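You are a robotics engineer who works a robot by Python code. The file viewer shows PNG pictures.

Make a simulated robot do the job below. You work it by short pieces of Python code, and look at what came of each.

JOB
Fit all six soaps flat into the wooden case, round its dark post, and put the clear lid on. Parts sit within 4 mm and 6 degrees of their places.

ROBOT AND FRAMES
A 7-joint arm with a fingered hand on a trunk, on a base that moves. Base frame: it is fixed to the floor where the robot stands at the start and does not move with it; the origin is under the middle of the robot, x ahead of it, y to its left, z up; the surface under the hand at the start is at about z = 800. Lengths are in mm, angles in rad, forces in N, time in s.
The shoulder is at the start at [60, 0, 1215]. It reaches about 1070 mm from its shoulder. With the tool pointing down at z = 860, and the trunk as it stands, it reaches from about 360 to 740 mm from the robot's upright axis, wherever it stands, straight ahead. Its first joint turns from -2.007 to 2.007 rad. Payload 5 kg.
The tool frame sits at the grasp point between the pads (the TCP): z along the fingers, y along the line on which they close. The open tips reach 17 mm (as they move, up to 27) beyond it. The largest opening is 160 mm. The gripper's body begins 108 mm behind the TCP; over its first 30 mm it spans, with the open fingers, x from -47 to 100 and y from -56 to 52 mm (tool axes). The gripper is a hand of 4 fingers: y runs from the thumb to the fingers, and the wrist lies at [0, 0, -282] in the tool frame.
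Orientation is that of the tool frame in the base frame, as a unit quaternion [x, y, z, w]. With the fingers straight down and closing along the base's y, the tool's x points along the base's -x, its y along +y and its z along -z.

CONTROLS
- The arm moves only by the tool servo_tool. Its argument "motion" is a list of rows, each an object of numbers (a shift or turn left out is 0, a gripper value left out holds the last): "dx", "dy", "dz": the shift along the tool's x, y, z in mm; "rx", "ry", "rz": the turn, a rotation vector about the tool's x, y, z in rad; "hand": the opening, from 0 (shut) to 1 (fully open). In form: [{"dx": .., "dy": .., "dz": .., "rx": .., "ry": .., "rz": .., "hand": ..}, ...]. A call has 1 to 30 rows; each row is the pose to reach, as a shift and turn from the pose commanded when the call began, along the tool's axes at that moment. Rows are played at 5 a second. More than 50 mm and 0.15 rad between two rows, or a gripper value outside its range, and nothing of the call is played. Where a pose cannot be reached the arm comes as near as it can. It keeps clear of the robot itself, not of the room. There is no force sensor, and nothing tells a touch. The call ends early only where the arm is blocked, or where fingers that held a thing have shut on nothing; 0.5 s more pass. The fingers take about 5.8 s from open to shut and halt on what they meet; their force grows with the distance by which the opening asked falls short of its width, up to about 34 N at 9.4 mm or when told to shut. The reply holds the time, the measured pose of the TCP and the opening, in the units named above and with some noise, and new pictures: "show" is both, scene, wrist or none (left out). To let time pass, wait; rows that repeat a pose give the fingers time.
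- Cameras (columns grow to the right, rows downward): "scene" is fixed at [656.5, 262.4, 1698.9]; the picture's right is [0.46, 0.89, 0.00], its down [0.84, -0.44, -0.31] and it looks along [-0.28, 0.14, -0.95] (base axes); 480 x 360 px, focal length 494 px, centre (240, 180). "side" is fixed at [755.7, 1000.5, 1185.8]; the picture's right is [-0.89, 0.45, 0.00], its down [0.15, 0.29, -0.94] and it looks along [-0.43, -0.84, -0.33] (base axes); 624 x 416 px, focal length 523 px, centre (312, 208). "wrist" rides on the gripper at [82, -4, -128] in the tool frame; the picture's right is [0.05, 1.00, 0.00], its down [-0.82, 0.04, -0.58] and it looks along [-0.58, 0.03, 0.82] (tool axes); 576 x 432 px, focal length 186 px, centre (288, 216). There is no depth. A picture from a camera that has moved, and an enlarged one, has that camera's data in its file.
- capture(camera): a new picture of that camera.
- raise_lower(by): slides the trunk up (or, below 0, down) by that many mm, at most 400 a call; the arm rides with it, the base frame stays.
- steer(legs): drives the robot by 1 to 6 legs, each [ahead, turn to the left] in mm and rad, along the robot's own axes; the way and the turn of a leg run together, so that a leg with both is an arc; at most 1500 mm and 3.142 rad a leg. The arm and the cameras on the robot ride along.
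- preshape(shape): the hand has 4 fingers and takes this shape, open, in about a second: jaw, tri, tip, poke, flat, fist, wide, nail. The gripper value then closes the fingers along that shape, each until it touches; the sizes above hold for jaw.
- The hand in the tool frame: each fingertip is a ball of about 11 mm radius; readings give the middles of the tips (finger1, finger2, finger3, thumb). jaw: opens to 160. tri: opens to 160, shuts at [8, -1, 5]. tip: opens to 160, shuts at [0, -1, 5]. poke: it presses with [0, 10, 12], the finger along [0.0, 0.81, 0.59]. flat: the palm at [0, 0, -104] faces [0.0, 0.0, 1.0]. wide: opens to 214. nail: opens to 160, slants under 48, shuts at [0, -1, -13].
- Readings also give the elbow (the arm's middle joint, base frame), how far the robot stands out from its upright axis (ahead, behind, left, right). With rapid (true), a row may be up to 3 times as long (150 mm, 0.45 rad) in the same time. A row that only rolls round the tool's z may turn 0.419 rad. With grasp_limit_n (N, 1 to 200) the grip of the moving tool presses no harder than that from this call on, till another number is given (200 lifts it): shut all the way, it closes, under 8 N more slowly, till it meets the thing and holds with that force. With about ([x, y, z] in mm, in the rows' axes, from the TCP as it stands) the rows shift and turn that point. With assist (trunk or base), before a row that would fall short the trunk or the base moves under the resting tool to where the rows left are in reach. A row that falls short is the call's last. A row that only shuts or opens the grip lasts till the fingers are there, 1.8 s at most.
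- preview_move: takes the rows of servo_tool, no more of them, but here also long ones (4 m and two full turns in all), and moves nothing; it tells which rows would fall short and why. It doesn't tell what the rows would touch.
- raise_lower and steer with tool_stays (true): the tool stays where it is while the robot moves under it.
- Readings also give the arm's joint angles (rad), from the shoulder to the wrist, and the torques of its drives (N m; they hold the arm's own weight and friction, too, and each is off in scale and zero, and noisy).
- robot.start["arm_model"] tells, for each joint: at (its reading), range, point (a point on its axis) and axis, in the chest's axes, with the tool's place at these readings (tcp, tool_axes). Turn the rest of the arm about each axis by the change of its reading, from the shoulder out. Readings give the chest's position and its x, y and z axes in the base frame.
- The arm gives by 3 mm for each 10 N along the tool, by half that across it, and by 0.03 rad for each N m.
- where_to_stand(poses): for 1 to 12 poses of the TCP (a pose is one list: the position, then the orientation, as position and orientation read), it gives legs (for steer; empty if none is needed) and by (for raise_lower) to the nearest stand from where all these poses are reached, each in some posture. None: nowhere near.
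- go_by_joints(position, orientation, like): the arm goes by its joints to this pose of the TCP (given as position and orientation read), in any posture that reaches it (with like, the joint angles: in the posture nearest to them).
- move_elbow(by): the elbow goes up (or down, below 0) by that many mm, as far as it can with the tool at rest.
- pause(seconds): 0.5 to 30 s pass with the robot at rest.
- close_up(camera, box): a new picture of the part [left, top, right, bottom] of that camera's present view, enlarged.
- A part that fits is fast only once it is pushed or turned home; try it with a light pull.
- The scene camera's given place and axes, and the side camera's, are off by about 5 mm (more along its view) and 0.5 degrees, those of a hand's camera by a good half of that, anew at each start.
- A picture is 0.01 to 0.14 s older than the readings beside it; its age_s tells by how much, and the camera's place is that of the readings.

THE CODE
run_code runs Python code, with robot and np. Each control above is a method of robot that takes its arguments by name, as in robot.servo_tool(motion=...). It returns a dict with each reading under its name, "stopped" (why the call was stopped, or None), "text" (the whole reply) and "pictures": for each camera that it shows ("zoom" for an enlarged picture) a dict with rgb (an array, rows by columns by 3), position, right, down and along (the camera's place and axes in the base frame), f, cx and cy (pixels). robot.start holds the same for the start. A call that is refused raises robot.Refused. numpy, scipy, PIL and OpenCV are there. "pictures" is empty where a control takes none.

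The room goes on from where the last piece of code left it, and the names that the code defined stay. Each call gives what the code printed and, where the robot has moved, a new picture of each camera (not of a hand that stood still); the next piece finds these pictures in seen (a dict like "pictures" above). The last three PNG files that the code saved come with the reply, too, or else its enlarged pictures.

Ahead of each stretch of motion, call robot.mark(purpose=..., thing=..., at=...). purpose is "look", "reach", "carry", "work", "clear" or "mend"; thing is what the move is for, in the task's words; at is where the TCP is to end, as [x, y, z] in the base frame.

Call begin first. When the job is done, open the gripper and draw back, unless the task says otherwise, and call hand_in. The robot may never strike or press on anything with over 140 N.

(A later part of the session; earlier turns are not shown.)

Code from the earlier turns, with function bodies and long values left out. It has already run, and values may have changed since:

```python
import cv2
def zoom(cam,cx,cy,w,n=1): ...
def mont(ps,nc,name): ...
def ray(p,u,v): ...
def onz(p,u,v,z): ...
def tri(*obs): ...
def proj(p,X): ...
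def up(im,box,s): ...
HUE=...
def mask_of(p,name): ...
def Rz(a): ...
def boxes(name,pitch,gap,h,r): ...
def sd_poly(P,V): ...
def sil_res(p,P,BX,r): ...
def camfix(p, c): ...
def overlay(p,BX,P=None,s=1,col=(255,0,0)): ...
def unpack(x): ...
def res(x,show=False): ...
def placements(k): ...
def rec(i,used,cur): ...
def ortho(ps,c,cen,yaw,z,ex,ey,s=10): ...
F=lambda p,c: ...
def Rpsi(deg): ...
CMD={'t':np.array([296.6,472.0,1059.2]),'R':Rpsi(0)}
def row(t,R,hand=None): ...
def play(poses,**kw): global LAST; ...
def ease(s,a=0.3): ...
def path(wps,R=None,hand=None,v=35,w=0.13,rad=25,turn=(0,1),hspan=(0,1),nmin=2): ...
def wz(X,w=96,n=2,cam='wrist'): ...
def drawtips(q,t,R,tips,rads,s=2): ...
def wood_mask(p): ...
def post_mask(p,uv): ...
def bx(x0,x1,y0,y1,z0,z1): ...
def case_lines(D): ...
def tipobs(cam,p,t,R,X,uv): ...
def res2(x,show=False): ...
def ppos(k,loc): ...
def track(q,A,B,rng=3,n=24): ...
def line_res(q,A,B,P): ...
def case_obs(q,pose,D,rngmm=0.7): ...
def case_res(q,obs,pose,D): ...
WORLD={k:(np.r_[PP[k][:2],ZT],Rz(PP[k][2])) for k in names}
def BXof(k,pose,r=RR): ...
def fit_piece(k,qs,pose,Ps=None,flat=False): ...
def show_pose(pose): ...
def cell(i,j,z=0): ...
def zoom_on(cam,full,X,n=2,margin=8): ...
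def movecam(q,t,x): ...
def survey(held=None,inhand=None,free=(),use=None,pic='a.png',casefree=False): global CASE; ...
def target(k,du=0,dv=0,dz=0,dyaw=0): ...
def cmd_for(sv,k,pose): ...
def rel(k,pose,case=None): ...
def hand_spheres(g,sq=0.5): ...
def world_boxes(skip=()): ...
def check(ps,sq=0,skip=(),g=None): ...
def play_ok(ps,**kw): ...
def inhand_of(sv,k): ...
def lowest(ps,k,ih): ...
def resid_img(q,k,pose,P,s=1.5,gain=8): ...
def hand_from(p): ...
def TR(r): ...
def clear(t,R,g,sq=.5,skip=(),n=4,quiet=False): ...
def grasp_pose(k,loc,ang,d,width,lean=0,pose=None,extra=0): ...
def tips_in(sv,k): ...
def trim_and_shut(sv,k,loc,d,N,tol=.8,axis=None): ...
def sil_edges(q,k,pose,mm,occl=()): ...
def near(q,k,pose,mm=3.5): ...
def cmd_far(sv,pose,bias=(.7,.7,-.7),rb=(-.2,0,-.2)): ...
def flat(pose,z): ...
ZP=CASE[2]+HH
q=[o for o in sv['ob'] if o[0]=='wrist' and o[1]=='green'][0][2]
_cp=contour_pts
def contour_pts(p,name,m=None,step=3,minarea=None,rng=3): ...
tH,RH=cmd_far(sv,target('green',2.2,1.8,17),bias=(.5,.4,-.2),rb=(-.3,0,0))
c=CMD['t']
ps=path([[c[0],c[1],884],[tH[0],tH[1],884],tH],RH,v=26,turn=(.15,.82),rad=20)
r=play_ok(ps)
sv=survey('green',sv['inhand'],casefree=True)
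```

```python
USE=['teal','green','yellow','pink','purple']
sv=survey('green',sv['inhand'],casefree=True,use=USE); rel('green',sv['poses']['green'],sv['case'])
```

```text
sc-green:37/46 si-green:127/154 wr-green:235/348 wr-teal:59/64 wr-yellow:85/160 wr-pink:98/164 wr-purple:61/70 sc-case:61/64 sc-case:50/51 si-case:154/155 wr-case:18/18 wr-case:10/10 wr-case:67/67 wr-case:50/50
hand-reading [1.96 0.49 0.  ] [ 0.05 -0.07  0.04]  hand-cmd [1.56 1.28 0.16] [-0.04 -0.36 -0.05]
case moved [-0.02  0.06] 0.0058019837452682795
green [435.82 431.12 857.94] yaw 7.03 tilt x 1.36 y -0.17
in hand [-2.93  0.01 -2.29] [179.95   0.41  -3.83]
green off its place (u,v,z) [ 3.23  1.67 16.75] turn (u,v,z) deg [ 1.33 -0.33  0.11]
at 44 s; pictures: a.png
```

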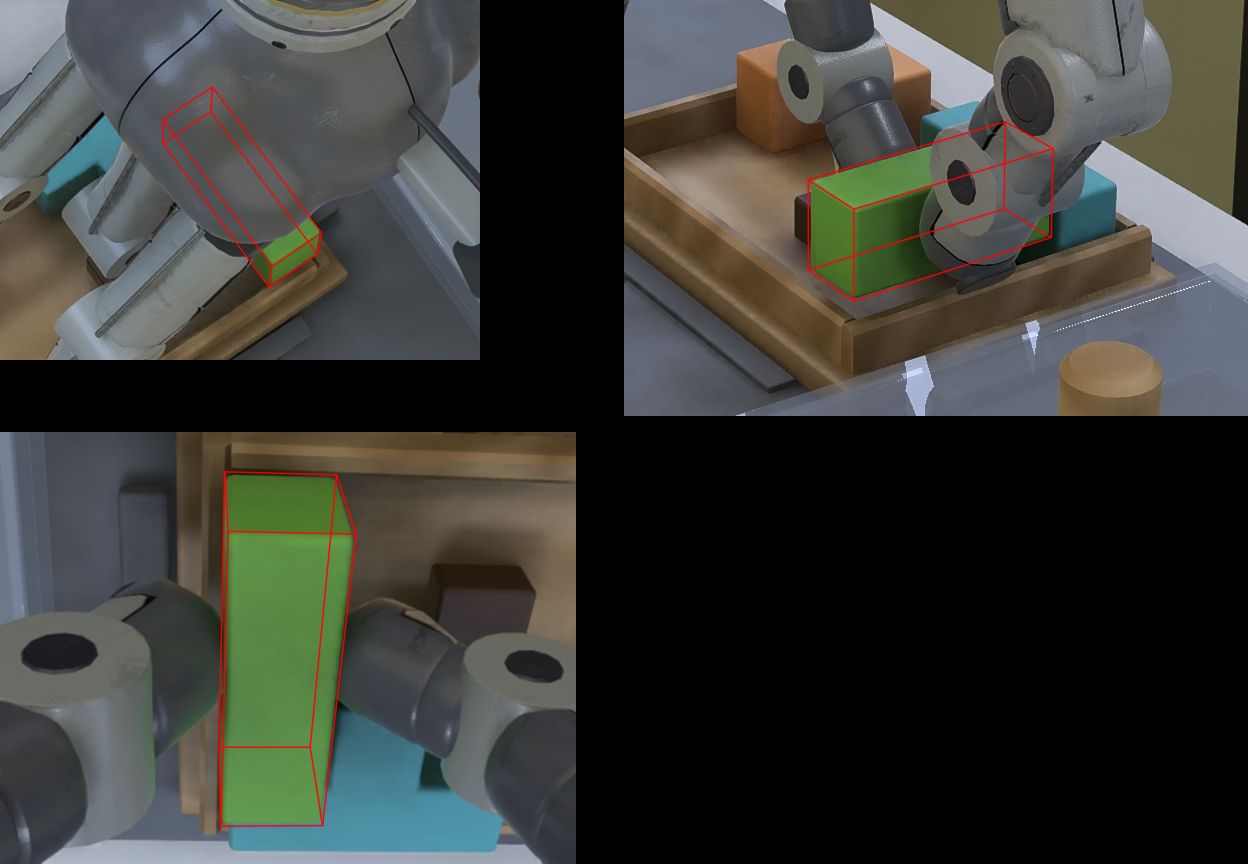

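```python
CASE=sv['case'].copy()
ps=[(*cmd_for(sv,'green',target('green',*a)),None) for a in [(.3,-.2,16),(-.5,-.7,14),(-.4,-.6,10.5),(-.3,-.4,7.3)]]
check(ps,1,['green'],16)
r=play_ok(ps)
sv=survey('green',sv['inhand'],casefree=True,use=USE); d,e=rel('green',sv['poses']['green'],sv['case'])
```

```text
4 rows; least room (-1.1, 'thumb', 'wall')
stopped None | pos [434.61 427.44 845.33] err [ 0.7  -0.13 -0.69] roterr(deg) [-0.38 -0.23  0.15] gap 17.4
 tips [[30.1, 110.3, -4.4], [0.4, 18.4, 6.2], [-30.5, 111.7, -5.6], [-1.4, -21.3, 3.5]] q [-1.183, 0.948, -0.424, 1.635, 0.241, 0.838, 1.777] trunk [-825.0, 165.0]
sc-green:33/43 si-green:67/118 wr-green:217/349 wr-teal:57/90 wr-yellow:81/125 wr-pink:90/145 sc-case:60/61 sc-case:55/55 si-case:146/148 wr-case:16/16 wr-case:7/7 wr-case:66/66 wr-case:54/54
hand-reading [-0.06  1.16 -0.33] [-0.05 -0.02 -0.07]  hand-cmd [ 0.64  1.02 -1.02] [-0.43 -0.25  0.09]
case moved [0.02 0.01] -0.039443570240767827
green [431.65 428.46 847.7 ] yaw 7.08 tilt x -0.39 y -0.45
in hand [-2.92 -0.03 -2.68] [179.98   0.97  -3.76]
green off its place (u,v,z) [-1.28 -0.48  6.51] turn (u,v,z) deg [-0.45 -0.4   0.2 ]
at 46 s; pictures: scene, wrist, side, a.png
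```

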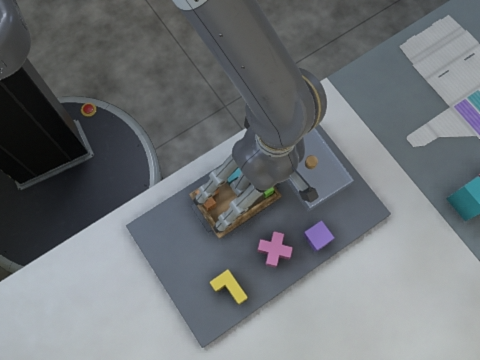

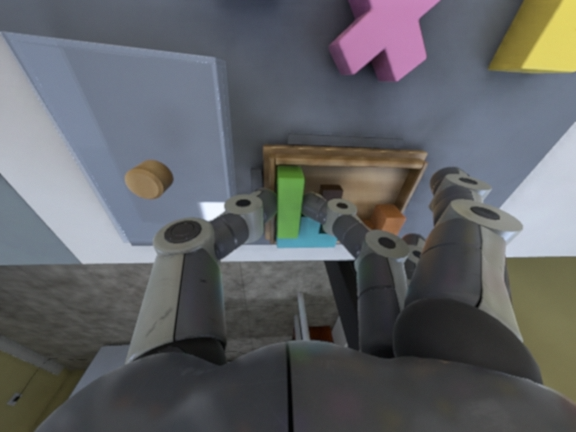

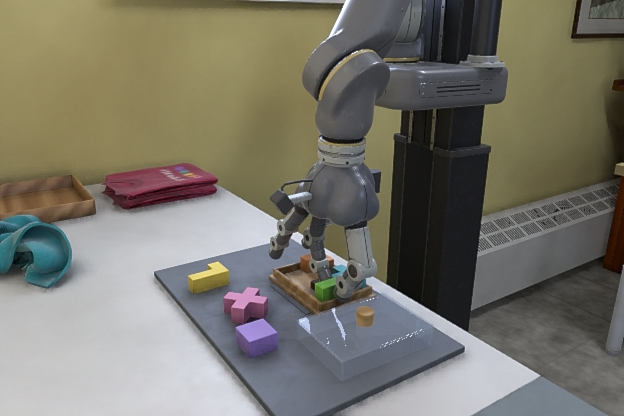

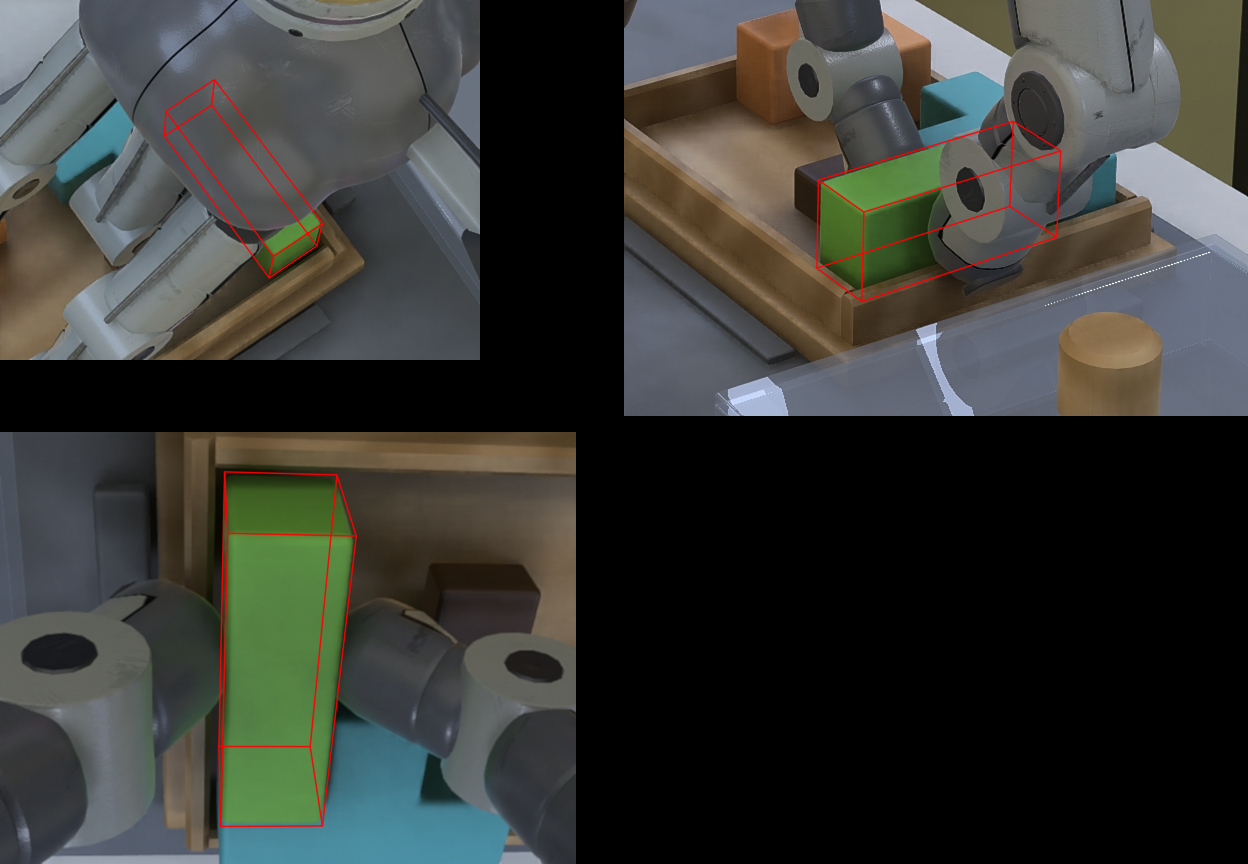

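```python
Rc=Rz(CASE[3]); t=CMD['t']+Rc@[1.4,1.2,0.2]
r=play_ok([(t,CMD['R'],None)])
robot.mark(purpose='clear',thing='green bar soap',at=[float(v) for v in t])
r=play_ok([(t,CMD['R'],26/160)])
WORLD['green']=target('green',.2,.5)
sv=survey(free=['green','teal'],casefree=True,use=USE); rel('green',sv['poses']['green'],sv['case']); rel('teal',sv['poses']['teal'],sv['case'])
```

```text
stopped None | pos [435.46 428.34 845.76] err [ 0.3  -0.59 -0.45] roterr(deg) [-0.4  -0.21  0.12] gap 17.4
 tips [[30.1, 110.3, -4.4], [0.4, 18.4, 6.2], [-30.5, 111.7, -5.6], [-1.4, -21.3, 3.5]] q [-1.183, 0.951, -0.424, 1.627, 0.239, 0.843, 1.778] trunk [-825.0, 165.0]
stopped None | pos [435.48 428.29 845.94] err [ 0.33 -0.64 -0.28] roterr(deg) [-0.38 -0.22  0.13] gap 24.9
 tips [[29.4, 124.5, -13.9], [-0.4, 22.7, 6.6], [-30.2, 125.4, -14.2], [-0.2, -24.6, 4.4]] q [-1.183, 0.951, -0.424, 1.627, 0.239, 0.843, 1.778] trunk [-825.0, 165.0]
sc-green:17/45 si-green:60/76 wr-green:212/352 sc-teal:15/38 si-teal:33/115 wr-teal:137/225 wr-yellow:75/115 wr-pink:95/148 sc-case:66/69 sc-case:52/52 si-case:131/132 wr-case:16/16 wr-case:13/13 wr-case:67/67 wr-case:52/52
hand-reading [ 0.53  2.2  -0.73] [ 0.03 -0.03 -0.05]  hand-cmd [ 0.85  1.56 -1.01] [-0.35 -0.25  0.08]
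case moved [ 0.03 -0.  ] -0.0324941965476857
green [433.28 430.18 841.21] yaw 6.74 tilt x -0.58 y -0.19
teal [396.12 403.59 840.78] yaw 97.09 tilt x -0.69 y 7.59
green off its place (u,v,z) [0.54 1.05 0.02] turn (u,v,z) deg [-0.6  -0.12 -0.15]
teal off its place (u,v,z) [ 0.46 -0.89 -0.41] turn (u,v,z) deg [0.24 7.61 0.16]
at 48 s; pictures: scene, wrist, side, a.png
```

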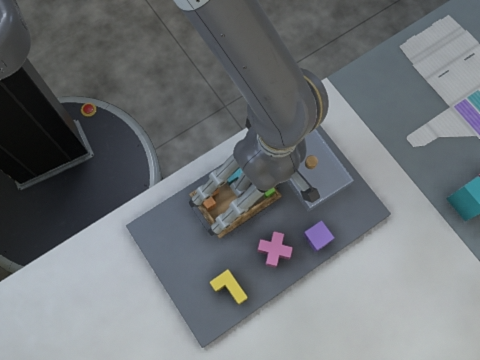

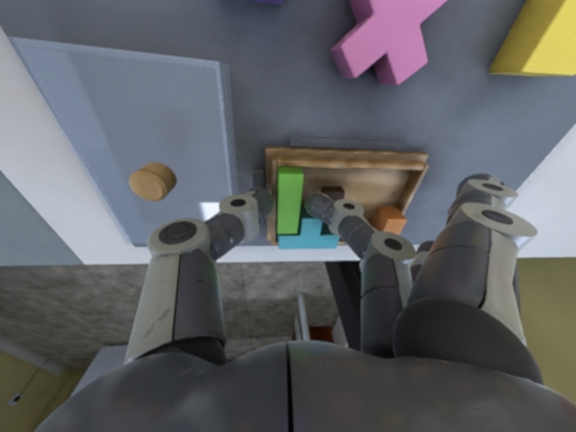

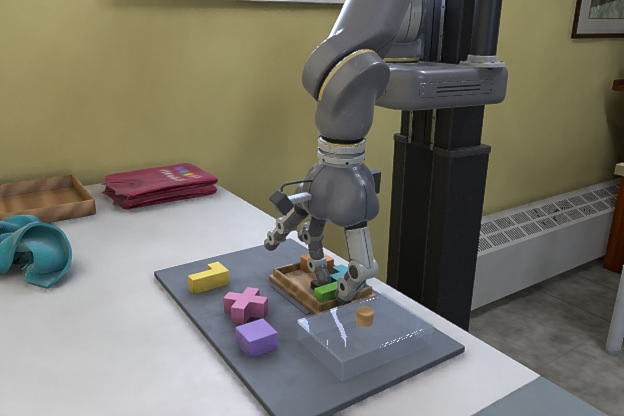

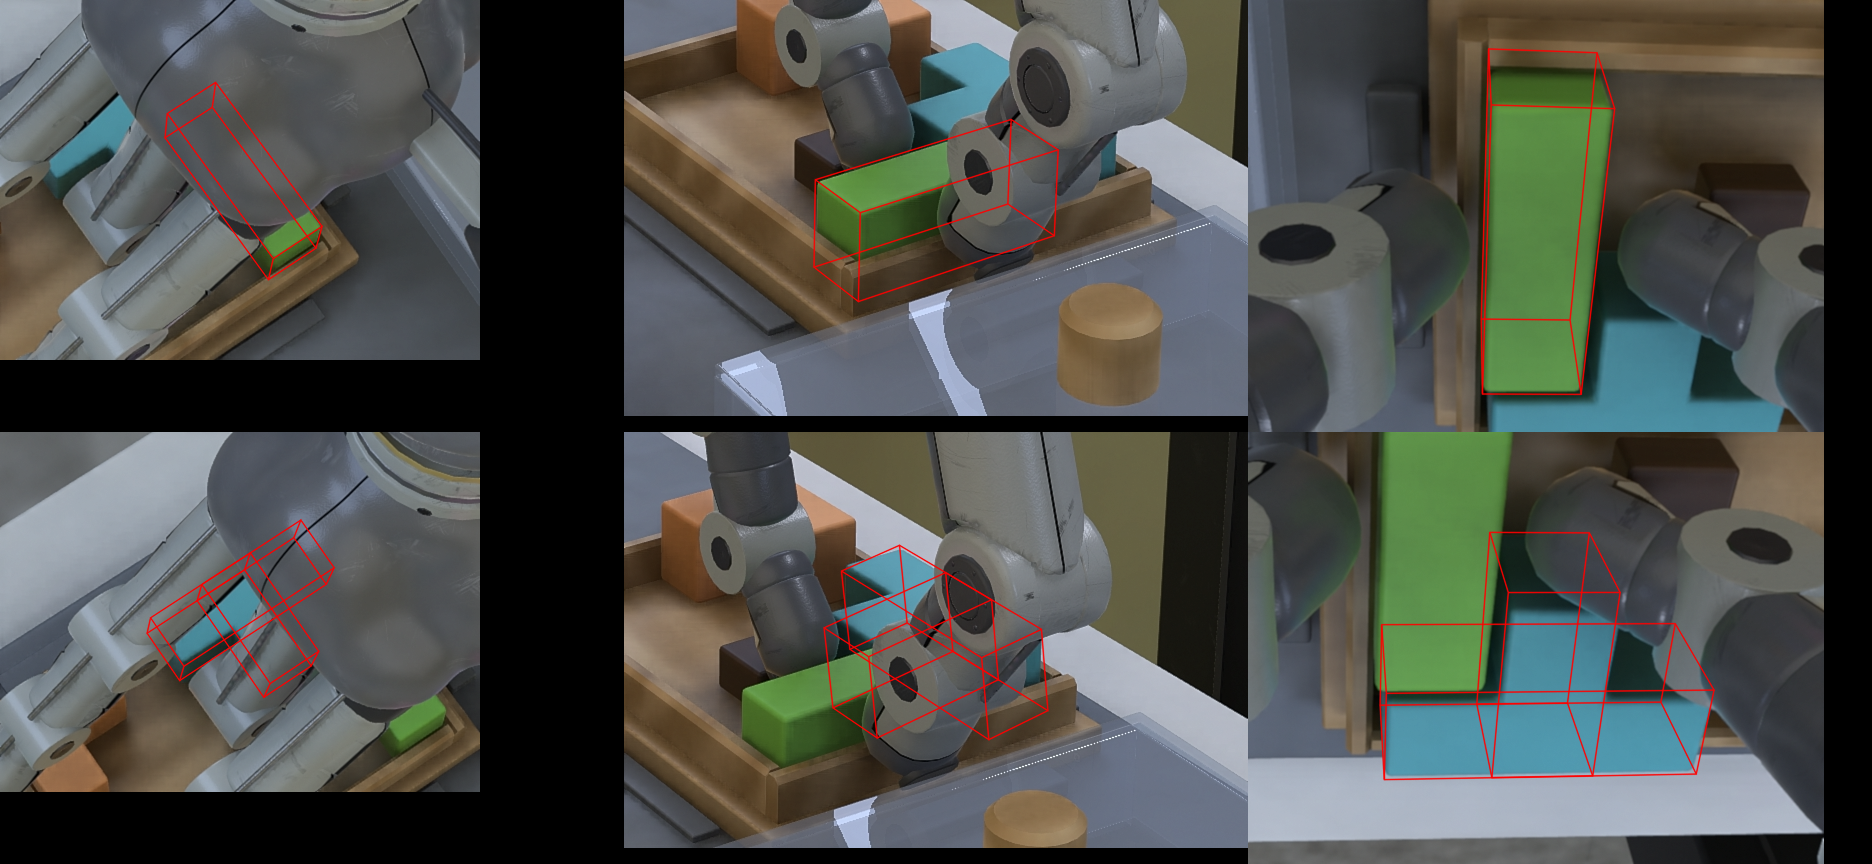

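```python
CASE=sv['case'].copy(); WORLD['green']=flat(sv['poses']['green'],ZP)
for ang in (180,-90):
  for off in (0,3,5):
    loc=(off,0) if ang==180 else (0,off)
    g,Rg=grasp_pose('purple',loc,ang,7,39); print('pick',ang,off); clear(g,Rg,47,0,skip=['purple']); clear(g,Rg,35,1.1,['purple'])
for off in (0,3,5):
    gp=grasp_pose('purple',(off,0),180,7,39,0,target('purple',0,0,7)); print('place',off); clear(*gp,35,1.1,['purple']); clear(*gp,45,0,['purple'])
for ang in (180,-90):
    g,Rg=grasp_pose('pink',(0,0),ang,7,59); print('pink pick',ang); clear(g,Rg,68,0,skip=['purple']); clear(g,Rg,55,1.1,['purple','pink'])
```

```text
pick 180 0
[(1.1, 'fkn-1', 'pink'), (2.9, 'tnail-1', 'mat'), (2.9, 'tnail1', 'mat'), (3.6, 'thumb', 'mat')]
[(-2.0, 'spare-1', 'pink'), (2.5, 'fkn-1', 'pink'), (3.1, 'tnail-1', 'mat'), (3.1, 'tnail1', 'mat')]
pick 180 3
[(1.5, 'fkn-1', 'pink'), (2.9, 'tnail-1', 'mat'), (2.9, 'tnail1', 'mat'), (3.6, 'thumb', 'mat')]
[(-0.2, 'spare-1', 'pink'), (1.7, 'spare-1', 'pink'), (3.1, 'fkn-1', 'pink'), (3.1, 'tnail-1', 'mat')]
pick 180 5
[(2.0, 'fkn-1', 'pink'), (2.9, 'tnail-1', 'mat'), (2.9, 'tnail1', 'mat'), (3.6, 'thumb', 'mat')]
[(0.3, 'spare-1', 'pink'), (1.0, 'spare-1', 'pink'), (3.1, 'tnail-1', 'mat'), (3.1, 'tnail1', 'mat')]
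pick -90 0
[(-1.0, 'tkn1', 'lid'), (2.9, 'tnail-1', 'mat'), (2.9, 'tnail1', 'mat'), (3.6, 'thumb', 'mat')]
[(0.1, 'tkn1', 'lid'), (3.1, 'tnail-1', 'mat'), (3.1, 'tnail1', 'mat'), (3.8, 'thumb', 'mat')]
pick -90 3
[(-2.3, 'tkn1', 'lid'), (2.9, 'tnail-1', 'mat'), (2.9, 'tnail1', 'mat'), (3.1, 'thumb', 'lid')]
[(-1.1, 'tkn1', 'lid'), (3.1, 'tnail-1', 'mat'), (3.1, 'tnail1', 'mat'), (3.8, 'thumb', 'mat')]
pick -90 5
[(-2.8, 'tkn1', 'lid'), (1.9, 'thumb', 'lid'), (2.1, 'tnailb1', 'lid'), (2.9, 'tnail-1', 'mat')]
[(-1.6, 'tkn1', 'lid'), (3.1, 'tnail-1', 'mat'), (3.1, 'tnail1', 'mat'), (3.8, 'thumb', 'mat')]
place 0
[(0.5, 'fnail-1', 'wall'), (0.5, 'fnail1', 'wall'), (1.2, 'finger', 'wall'), (2.6, 'thumb', 'post')]
[(-0.3, 'thumb', 'post'), (0.7, 'tnail-1', 'post'), (3.3, 'finger', 'wall'), (4.7, 'tnail1', 'post')]
place 3
[(0.5, 'fnail-1', 'wall'), (0.5, 'fnail1', 'wall'), (1.2, 'finger', 'wall'), (3.0, 'thumb', 'post')]
[(0.2, 'thumb', 'post'), (0.7, 'tnail-1', 'post'), (3.3, 'finger', 'wall'), (4.7, 'tnailb-1', 'post')]
place 5
[(0.5, 'fnail-1', 'wall'), (0.5, 'fnail1', 'wall'), (1.2, 'finger', 'wall'), (3.5, 'thumb', 'post')]
[(0.7, 'tnail-1', 'post'), (0.8, 'thumb', 'post'), (3.3, 'finger', 'wall'), (4.7, 'tnailb-1', 'post')]
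pink pick 180
[(3.0, 'tnail-1', 'mat'), (3.0, 'tnail1', 'mat'), (3.6, 'thumb', 'mat'), (3.7, 'finger', 'pink')]
[(-3.3, 'spare-1', 'yellow'), (3.2, 'tnail-1', 'mat'), (3.2, 'tnail1', 'mat'), (3.8, 'thumb', 'mat')]
pink pick -90
[(3.0, 'tnail-1', 'mat'), (3.0, 'tnail1', 'mat'), (3.6, 'thumb', 'mat'), (3.7, 'finger', 'pink')]
[(3.2, 'tnail-1', 'mat'), (3.2, 'tnail1', 'mat'), (3.8, 'thumb', 'mat'), (4.2, 'fnail-1', 'mat')]
at 48 s; pictures: none, as the robot has not moved
```

```python
_hs=hand_spheres
def hand_spheres(g,sq=0.5):
    S=_hs(g,sq); yf=g/2+10.5; yt=-g/2-12.5
    for s_ in (-1,1):
        S[f'tkn{s_}']=([6*s_,yt-10.5,-18.5],12.8); S[f'fkn{s_}']=([6*s_,yf+17.5,-10.5],11.3)
    return S
WORLD['purple']=(WORLD['purple'][0],WORLD['purple'][1]@Rz(-np.pi/2))
g,Rg=grasp_pose('purple',(3,0),0,6.8,39); clear(g,Rg,47,0,skip=['purple'],n=6); clear(g,Rg,35,1.1,['purple'])
gp=grasp_pose('purple',(3,0),0,6.8,39,0,target('purple',0,0,7.5)); clear(*gp,35,1.1,['purple']); clear(*gp,45,0,['purple'])
g=g-np.array([1.5,.8,-1.2]); c=CMD['t']
ps=path([[c[0],c[1],890],[g[0],g[1],888],g],Rg,hand=47/160,v=24,turn=(.22,.78),hspan=(.28,.6),rad=16,w=.145)
check(ps[2:]) if False else None
assert check(ps)>-1
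robot.mark(purpose='reach',thing='purple square soap',at=[float(v) for v in g])
print([clear(p[0],p[1],160*p[2],0,quiet=True)[0] for p in ps])
r=play_ok(ps)
sv=survey(free=['purple','teal'],use=USE); tips_in(sv,'purple'); rel('teal',sv['poses']['teal'])
```

```text
[(2.3, 'tkn1', 'lid'), (3.1, 'tnail-1', 'mat'), (3.1, 'tnail1', 'mat'), (3.8, 'thumb', 'mat'), (4.6, 'fnail-1', 'mat'), (4.6, 'fnail1', 'mat')]
[(3.3, 'tnail-1', 'mat'), (3.3, 'tnail1', 'mat'), (3.7, 'tkn1', 'lid'), (4.0, 'thumb', 'mat')]
[(0.5, 'thumb', 'wall'), (3.4, 'spare1', 'green'), (7.3, 'finger', 'post'), (7.4, 'fnailb1', 'post')]
[(2.9, 'thumb', 'wall'), (4.4, 'finger', 'post'), (5.6, 'fnailb1', 'post'), (7.9, 'fnail1', 'post')]
24 rows; least room (1.3, 'thumb', 'green')
[1.3, 1.6, 3.3, 7.2, 13.8, 23.0, 31.8, 33.2, 33.3, 32.5, 32.1, 31.9, 31.7, 31.6, 31.7, 31.2, 24.3, 16.3, 11.0, 4.8, 2.0, 1.6, 1.6, 1.6]
stopped None | pos [569.31 470.26 832.81] err [ 1.9  -0.65  0.23] roterr(deg) [-0.35 -0.2  -0.26] gap 45.0
 tips [[29.6, 125.1, -15.4], [0.3, 34.0, 6.8], [-29.9, 121.7, -11.8], [0.4, -35.8, 3.9]] q [-0.796, 1.122, -0.065, 1.182, -0.209, 0.948, 0.391] trunk [-825.0, 165.0]
wr-green:56/69 sc-teal:127/165 si-teal:114/127 wr-teal:143/232 wr-yellow:122/122 wr-pink:149/152 sc-purple:31/61 si-purple:197/242 wr-purple:323/402 wr-case:4/4 wr-case:45/45 wr-case:4/4 wr-case:32/32
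hand-reading [-0.9   0.04 -0.99] [-0.09  0.06 -0.05]  hand-cmd [ 1.   -0.6  -0.76] [-0.44 -0.14 -0.3 ]
purple [569.02 474.54 833.06] yaw -84.05 tilt x 0.24 y 0.12
teal [395.32 403.48 841.25] yaw 97.28 tilt x 0.16 y -0.06
tips in piece [array([ 4.43, 33.17, -5.83]), array([  3.98, -36.65,  -6.67])]
teal off its place (u,v,z) [-0.35 -0.9   0.06] turn (u,v,z) deg [ 0.15 -0.08  0.4 ]
at 53 s; pictures: scene, wrist, side, a.png
```

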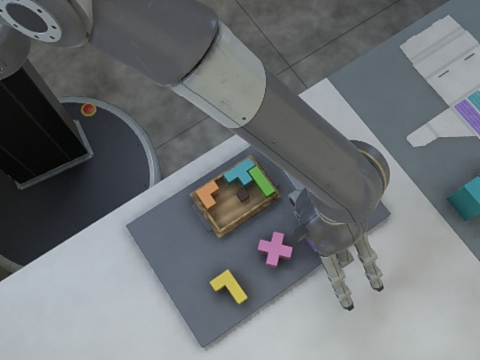

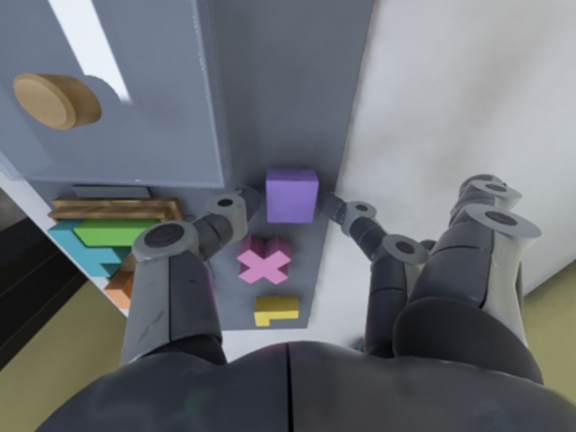

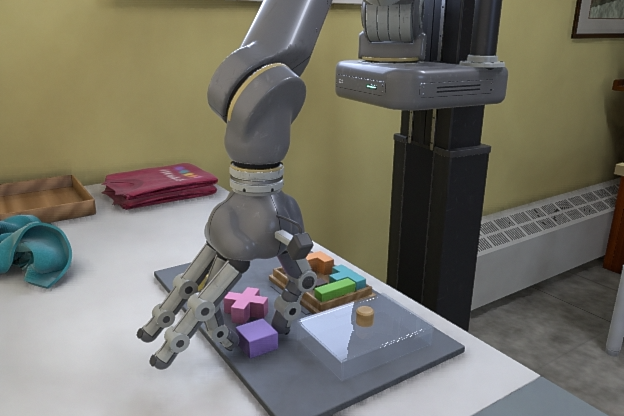

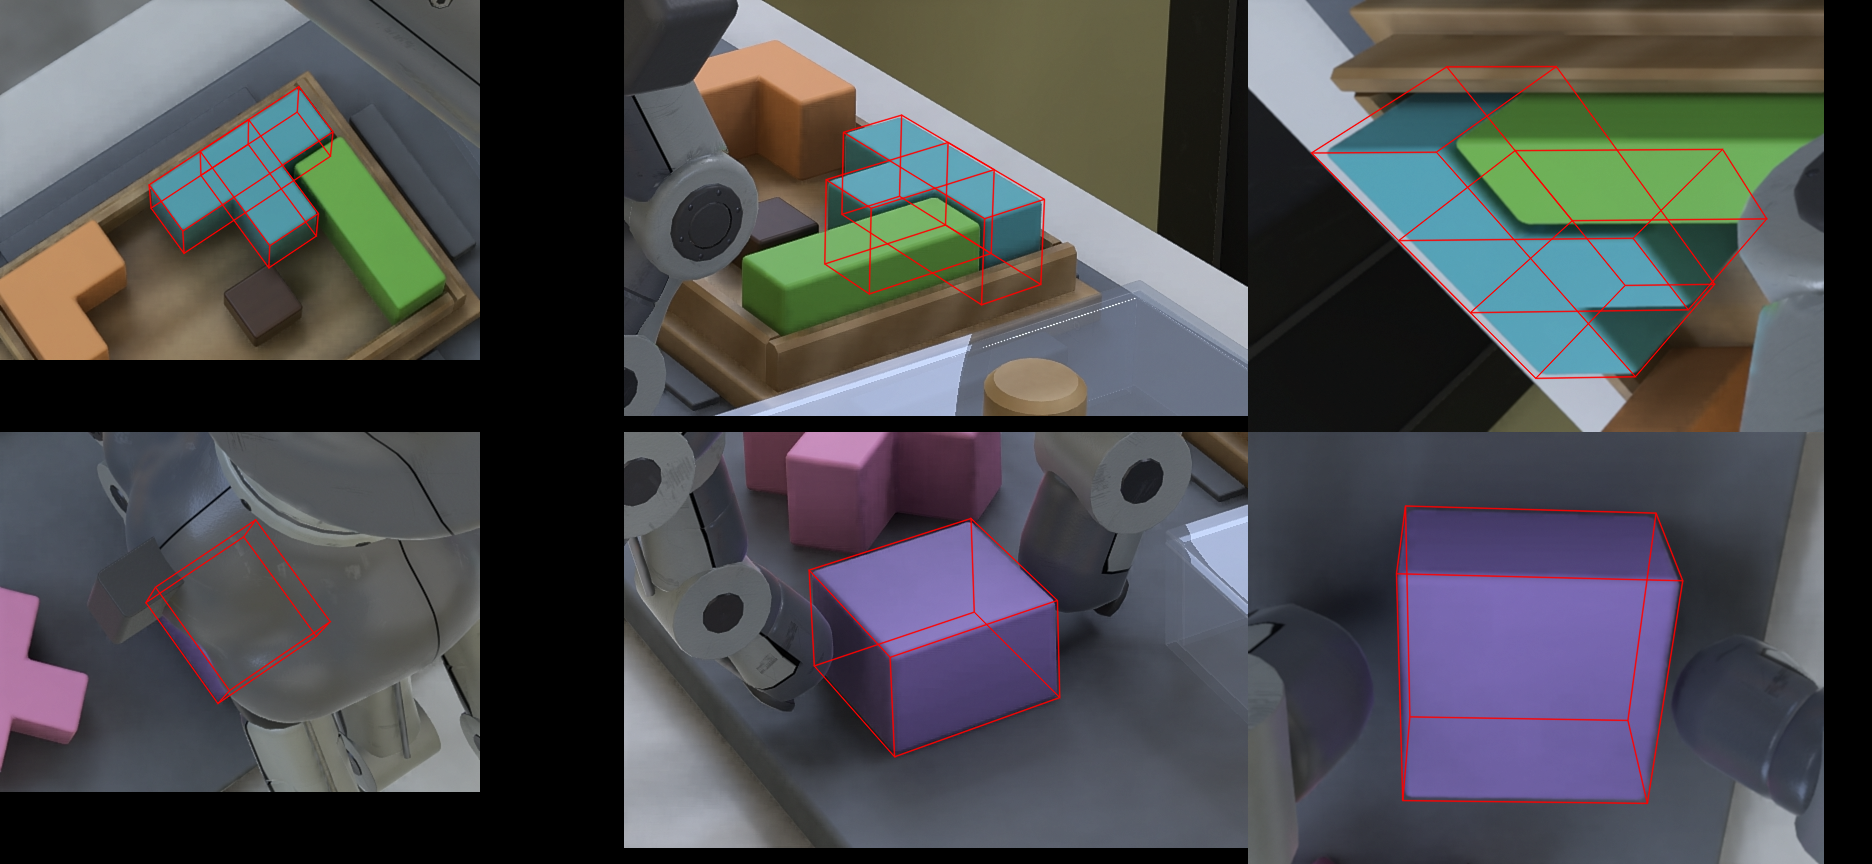

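```python
WORLD['teal']=flat(sv['poses']['teal'],ZP)
_survey=survey
def survey(*a,**k):
    k.setdefault('use',USE); return _survey(*a,**k)
sv=trim_and_shut(sv,'purple',(4,0),6.5,3,tol=1)
ih=sv['inhand']; assert abs(ih[0][2]+1.7)<1.2, ih
tH,RH=cmd_far(sv,target('purple',2.2,1.5,17),bias=(.4,.4,-.5),rb=(-.3,0,-.2))
robot.mark(purpose='carry',thing='purple square soap',at=[float(v) for v in tH-[2,2,10]])
c=CMD['t']; ps=path([[c[0],c[1],880],[tH[0],tH[1],880],tH],RH,v=26,turn=(.17,.85),rad=16,w=.14)
lowest(ps,'purple',sv['inhand']); assert check(ps,1.2,['purple'],36)>1
r=play_ok(ps); print(r['clock'])
sv=survey('purple',sv['inhand'],casefree=True); rel('purple',sv['poses']['purple'],sv['case'])
```

```text
tips in piece [array([ 4.43, 33.17, -5.83]), array([  3.98, -36.65,  -6.67])]
trim [-0.21  0.74 -0.26]
stopped None | pos [569.79 470.88 831.71] err [ 2.38 -0.02 -0.88] roterr(deg) [-0.34 -0.22 -0.22] gap 34.4
 tips [[30.0, 116.7, -7.6], [-0.1, 28.5, 5.2], [-30.0, 116.6, -8.4], [0.4, -30.9, 4.2]] q [-0.796, 1.122, -0.065, 1.178, -0.209, 0.949, 0.389] trunk [-825.0, 165.0]
wr-green:67/77 wr-teal:70/104 wr-yellow:123/123 wr-pink:129/156 sc-purple:29/58 si-purple:200/215 wr-purple:282/377 wr-case:4/4 wr-case:48/48 wr-case:4/4 wr-case:31/31
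hand-reading [-0.64 -0.51 -0.95] [-0.08  0.03 -0.07]  hand-cmd [ 1.75 -0.53 -1.82] [-0.43 -0.19 -0.3 ]
purple [568.52 474.45 833.24] yaw -84.15 tilt x 0.03 y -0.33
in hand [ 4.09 -0.14 -2.52] [ 0.26  0.44 -1.95]
lowest over rim [-17.1, -13.4, -7.3, 1.3, 12.4, 24.9, 29.1, 29.1, 29.1, 29.1, 29.1, 29.1, 29.1, 29.2, 29.2, 28.9, 24.5, 16.4, 10.3, 6.6, 5.4]
21 rows; least room (4.6, 'tkn1', 'lid')
stopped None | pos [460.08 344.38 857.34] err [0.83 1.4  1.13] roterr(deg) [-0.31 -0.05 -0.19] gap 33.8
 tips [[29.9, 110.7, -3.4], [0.1, 28.4, 7.0], [-30.6, 110.2, -4.4], [0.4, -30.9, 4.2]] q [-0.454, 0.794, 0.298, 1.874, -0.546, 0.583, -0.822] trunk [-825.0, 165.0]
58.3
wr-green:96/112 wr-teal:115/209 wr-yellow:77/83 wr-pink:128/130 sc-purple:19/40 si-purple:103/118 wr-purple:285/410 sc-case:32/39 sc-case:18/21 si-case:135/135 wr-case:61/72 wr-case:32/32 wr-case:27/31 wr-case:0/0
hand-reading [-0.04 -0.27 -0.92] [ 0.   -0.1  -0.06]  hand-cmd [0.79 1.13 0.21] [-0.31 -0.16 -0.25]
case moved [-0.04  0.02] -0.004990448323777825
purple [456.12 343.52 858.34] yaw 6.84 tilt x -0.51 y -0.45
in hand [ 3.94 -0.07 -1.96] [ 0.26  0.21 -2.48]
purple off its place (u,v,z) [ 2.86  2.26 17.15] turn (u,v,z) deg [-0.56 -0.38 -0.04]
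at 58 s; pictures: scene, wrist, side, a.png
```

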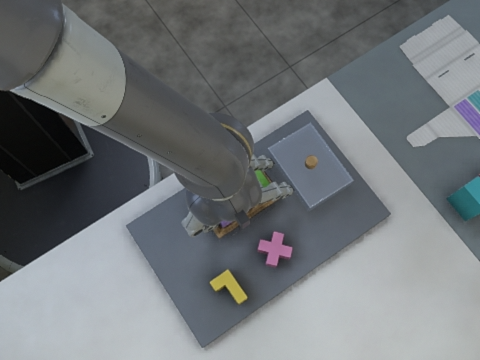

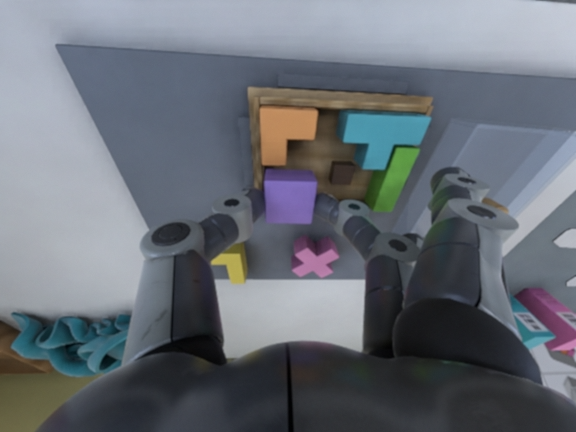

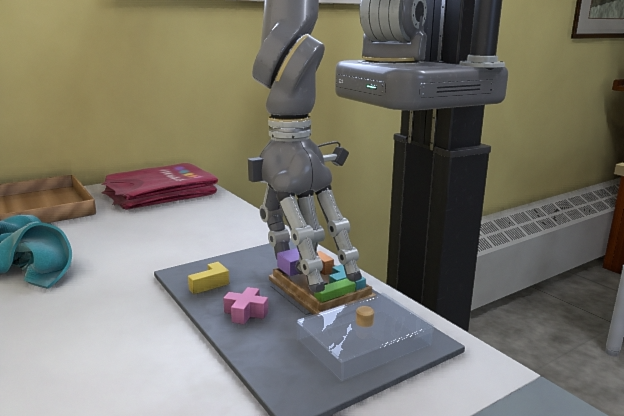

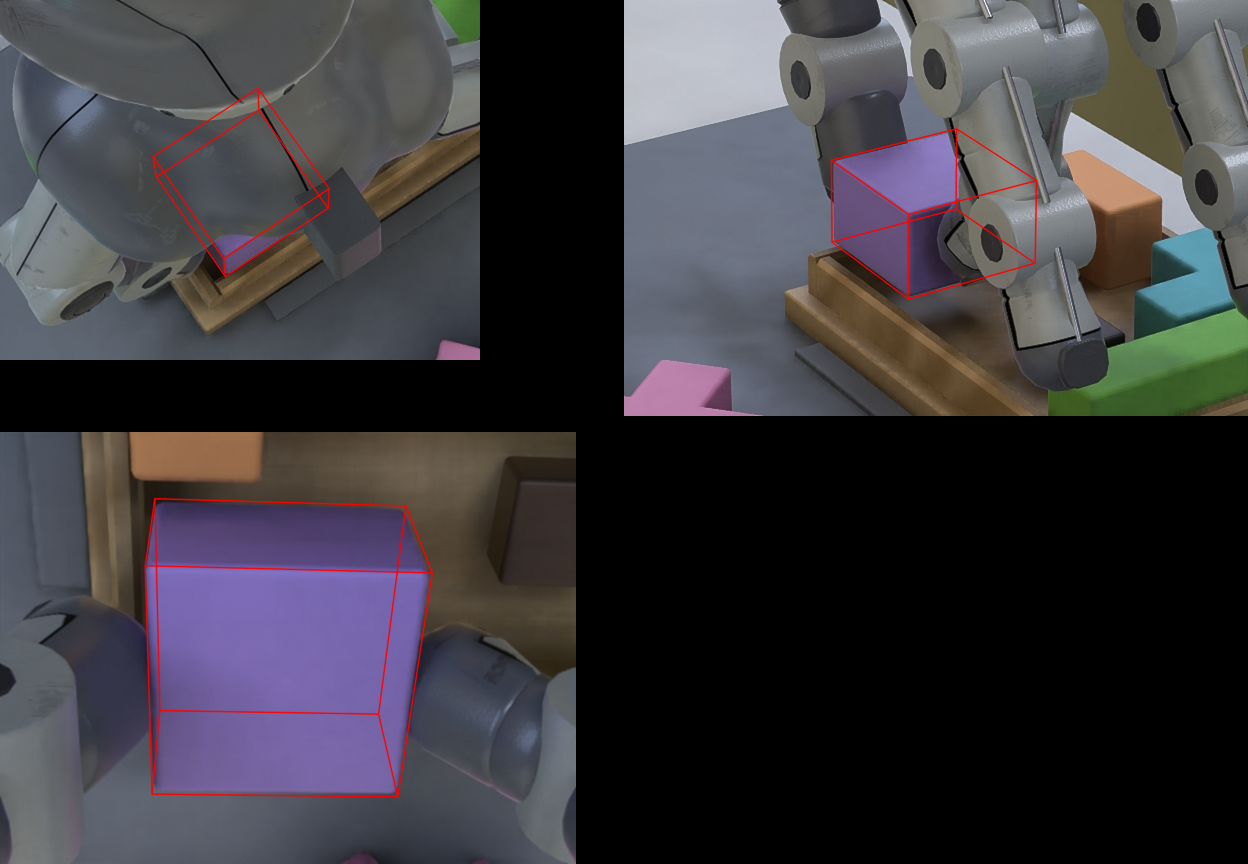

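```python
CASE=sv['case'].copy()
ps=[(*cmd_for(sv,'purple',target('purple',*a)),None) for a in [(.3,1.5,16),(-.6,1,14),(-.5,.8,10.5),(-.2,.3,7.5)]]
check(ps,1,['purple'],36)
r=play_ok(ps)
sv=survey('purple',sv['inhand'],casefree=True); d,e=rel('purple',sv['poses']['purple'],sv['case'])
```

```text
4 rows; least room (0.1, 'thumb', 'wall')
stopped None | pos [457.78 342.68 847.51] err [1.35 2.   0.98] roterr(deg) [-0.12 -0.31 -0.27] gap 33.8
 tips [[29.9, 110.7, -3.4], [0.1, 28.4, 7.0], [-30.6, 110.2, -4.4], [0.4, -30.9, 4.2]] q [-0.443, 0.806, 0.3, 1.888, -0.541, 0.548, -0.815] trunk [-825.0, 165.0]
wr-green:84/101 wr-teal:121/214 wr-yellow:93/98 wr-pink:129/133 sc-purple:16/37 si-purple:85/116 wr-purple:227/407 sc-case:44/48 sc-case:29/30 si-case:135/135 wr-case:65/78 wr-case:36/36 wr-case:15/22 wr-case:0/0
hand-reading [-0.75 -1.76 -0.47] [-0.12 -0.05 -0.06]  hand-cmd [0.6  0.24 0.51] [-0.23 -0.36 -0.33]
case moved [ 0.01 -0.02] 0.007492753974565187
purple [452.98 340.19 849.08] yaw 7.15 tilt x 0.53 y -0.54
in hand [ 4.1  -0.17 -2.08] [ 0.61 -0.17 -2.07]
purple off its place (u,v,z) [-0.67 -0.65  7.89] turn (u,v,z) deg [ 0.46 -0.6   0.26]
at 60 s; pictures: scene, wrist, side, a.png
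```

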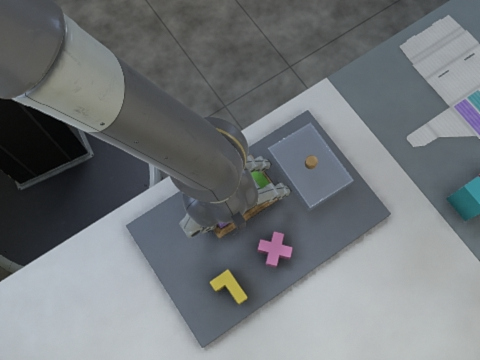

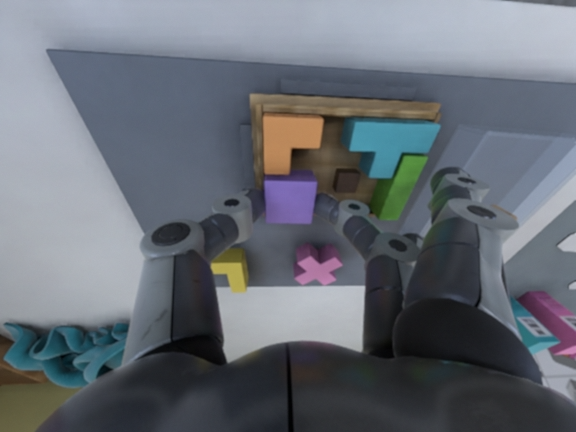

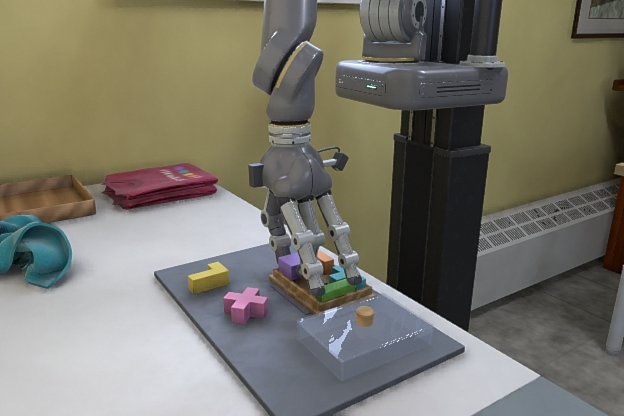

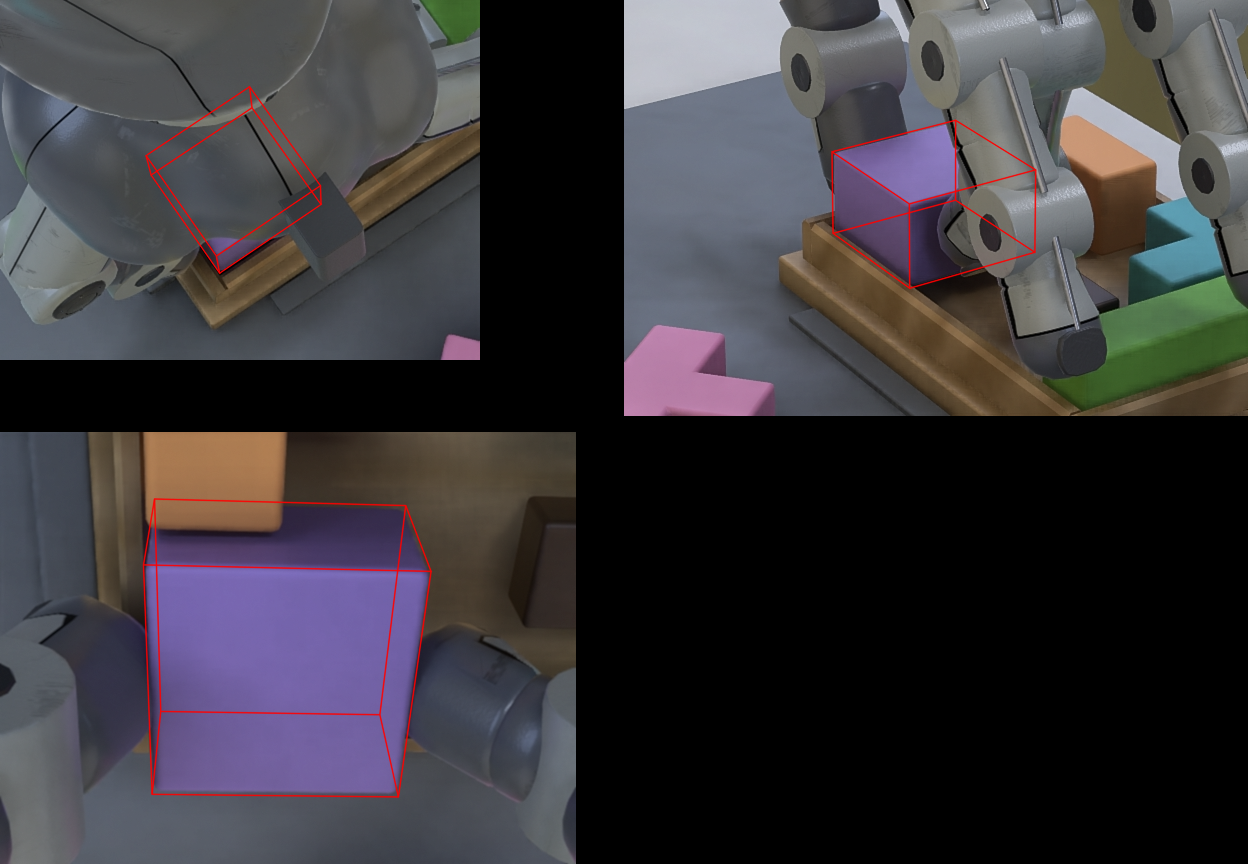

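```python
Rc=Rz(CASE[3]); t=CMD['t']+Rc@[1.4,0,-1.2]
r=play_ok([(t,CMD['R'],None)])
robot.mark(purpose='clear',thing='purple square soap',at=[float(v) for v in t])
r=play_ok([(t,CMD['R'],46/160)])
WORLD['purple']=target('purple',.5,-.5)
sv=survey(free=['purple'],casefree=True); rel('purple',sv['poses']['purple'],sv['case'])
```

```text
stopped None | pos [459.06 342.07 846.08] err [1.24 1.22 0.75] roterr(deg) [-0.16 -0.3  -0.29] gap 33.8
 tips [[29.9, 110.7, -3.4], [0.1, 28.4, 7.0], [-30.6, 110.2, -4.4], [0.4, -30.9, 4.2]] q [-0.443, 0.812, 0.298, 1.883, -0.541, 0.546, -0.817] trunk [-825.0, 165.0]
stopped None | pos [459.11 342.12 846.32] err [1.29 1.27 0.99] roterr(deg) [-0.14 -0.33 -0.29] gap 46.8
 tips [[30.1, 122.3, -13.3], [0.4, 33.1, 5.8], [-29.6, 123.6, -14.3], [0.2, -35.0, 4.5]] q [-0.443, 0.812, 0.298, 1.885, -0.541, 0.546, -0.817] trunk [-825.0, 165.0]
wr-green:80/108 wr-teal:114/198 wr-yellow:110/116 wr-pink:131/134 sc-purple:0/29 si-purple:72/101 wr-purple:263/348 sc-case:33/38 sc-case:19/27 si-case:136/136 wr-case:72/85 wr-case:35/35 wr-case:26/39 wr-case:0/0
hand-reading [-0.51 -1.38 -1.02] [-0.04 -0.07 -0.02]  hand-cmd [ 0.78 -0.12 -0.04] [-0.17 -0.4  -0.3 ]
case moved [ 0.03 -0.  ] 0.008942390736669524
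purple [454.15 339.97 841.21] yaw 6.87 tilt x 0.04 y 0.09
purple off its place (u,v,z) [ 0.44 -1.02  0.02] turn (u,v,z) deg [ 0.05  0.08 -0.02]
at 62 s; pictures: scene, wrist, side, a.png
```

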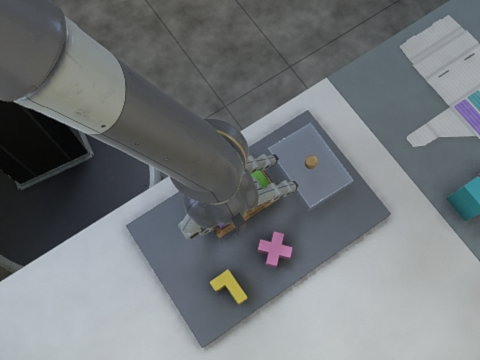

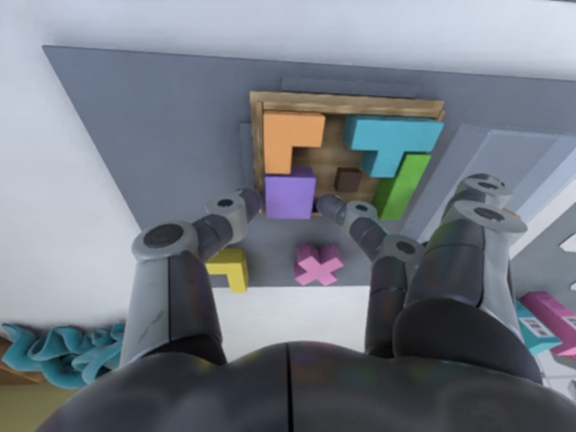

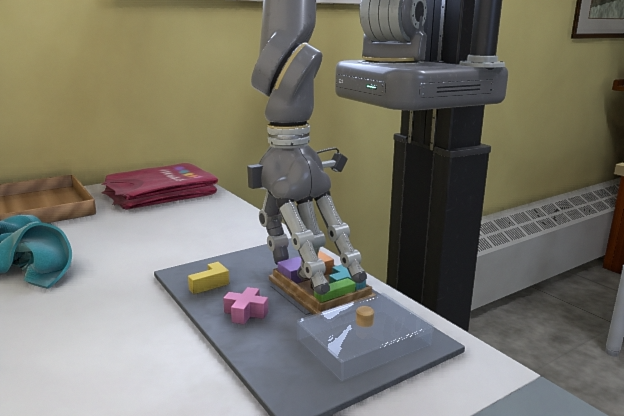

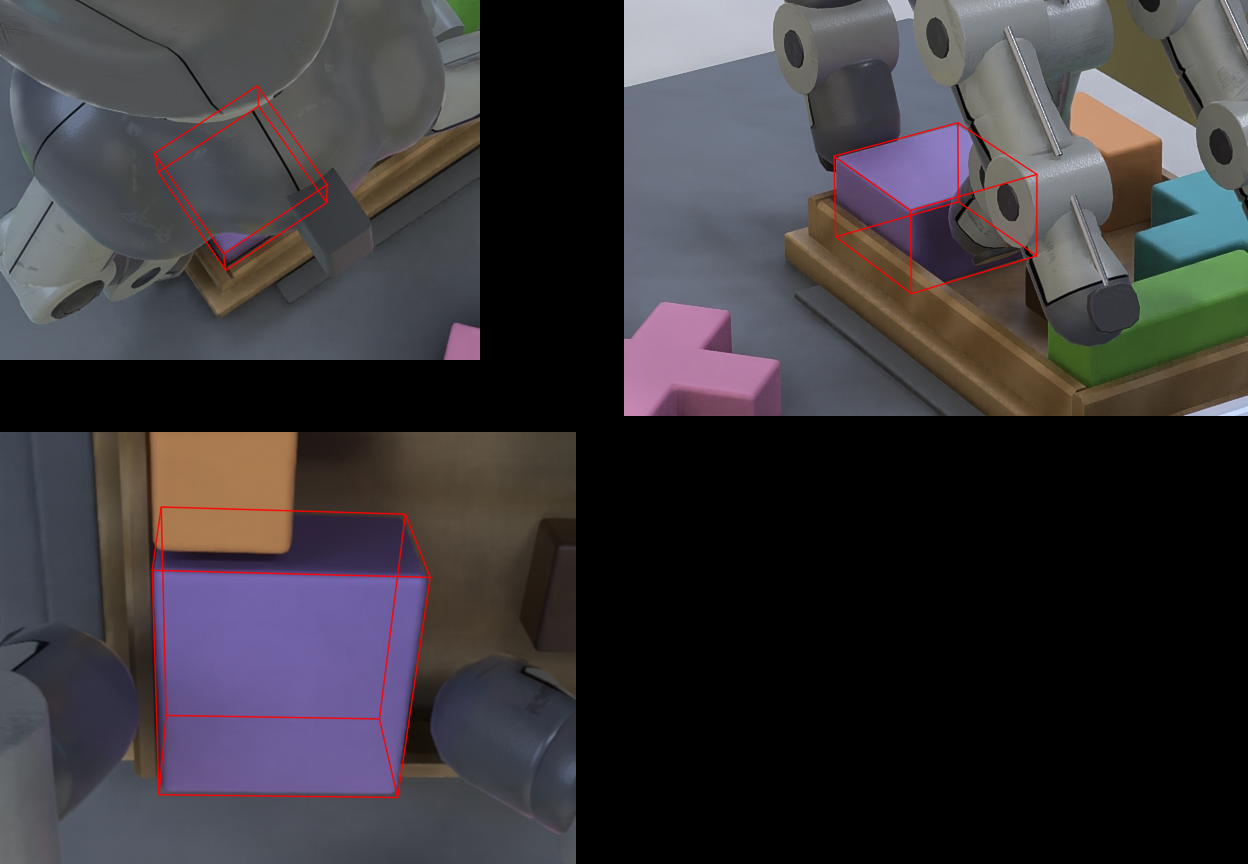

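```python
CASE=sv['case'].copy(); WORLD['purple']=flat(sv['poses']['purple'],ZP)
gp=grasp_pose('pink',(0,1.5),-90,6.5,59,0,target('pink',0,-.7,7.5)); clear(*gp,55,1.1,['pink']); clear(*gp,65,0,['pink'])
g,Rg=grasp_pose('pink',(0,1.5),-90,6.5,59)
g=g-np.array([1.2,-.2,-1]); c=CMD['t']
ps=path([[c[0],c[1],880],[g[0],g[1],876],g],Rg,hand=68/160,v=22,turn=(.25,.75),hspan=(.28,.65),rad=14,w=.145)
assert check(ps)>0.5
robot.mark(purpose='reach',thing='pink cross soap',at=[float(v) for v in g])
r=play_ok(ps)
sv=survey(free=['pink']); tips_in(sv,'pink')
```

```text
[(0.8, 'thumb', 'teal'), (0.8, 'thumb', 'wall'), (1.3, 'finger', 'purple'), (2.4, 'thumb', 'orange')]
[(1.3, 'finger', 'purple'), (3.2, 'thumb', 'wall'), (4.2, 'finger', 'wall'), (4.9, 'thumb', 'teal')]
15 rows; least room (2.3, 'thumb', 'purple')
stopped None | pos [552.93 393.86 832.94] err [2.25 0.12 0.25] roterr(deg) [-0.27 -0.03 -0.34] gap 67.9
 tips [[30.5, 124.8, -14.2], [-0.1, 44.3, 5.5], [-29.5, 123.7, -14.8], [-0.2, -45.6, 3.8]] q [-0.597, 0.988, 0.115, 1.473, -0.354, 0.77, -0.255] trunk [-825.0, 165.0]
wr-green:35/77 wr-teal:48/89 wr-yellow:104/135 si-pink:117/146 wr-pink:366/387 wr-purple:77/157 wr-case:31/31 wr-case:0/0 wr-case:39/39 wr-case:31/35
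hand-reading [-0.67 -0.64 -0.53] [-0.11 -0.03  0.11]  hand-cmd [ 1.58 -0.52 -0.28] [-0.38 -0.07 -0.24]
pink [553.28 392.8  833.05] yaw 47.93 tilt x -0.07 y 0.30
tips in piece [array([44.08,  0.9 , -5.41]), array([-45.84,   1.09,  -5.93])]
at 65 s; pictures: scene, wrist, side, a.png
```

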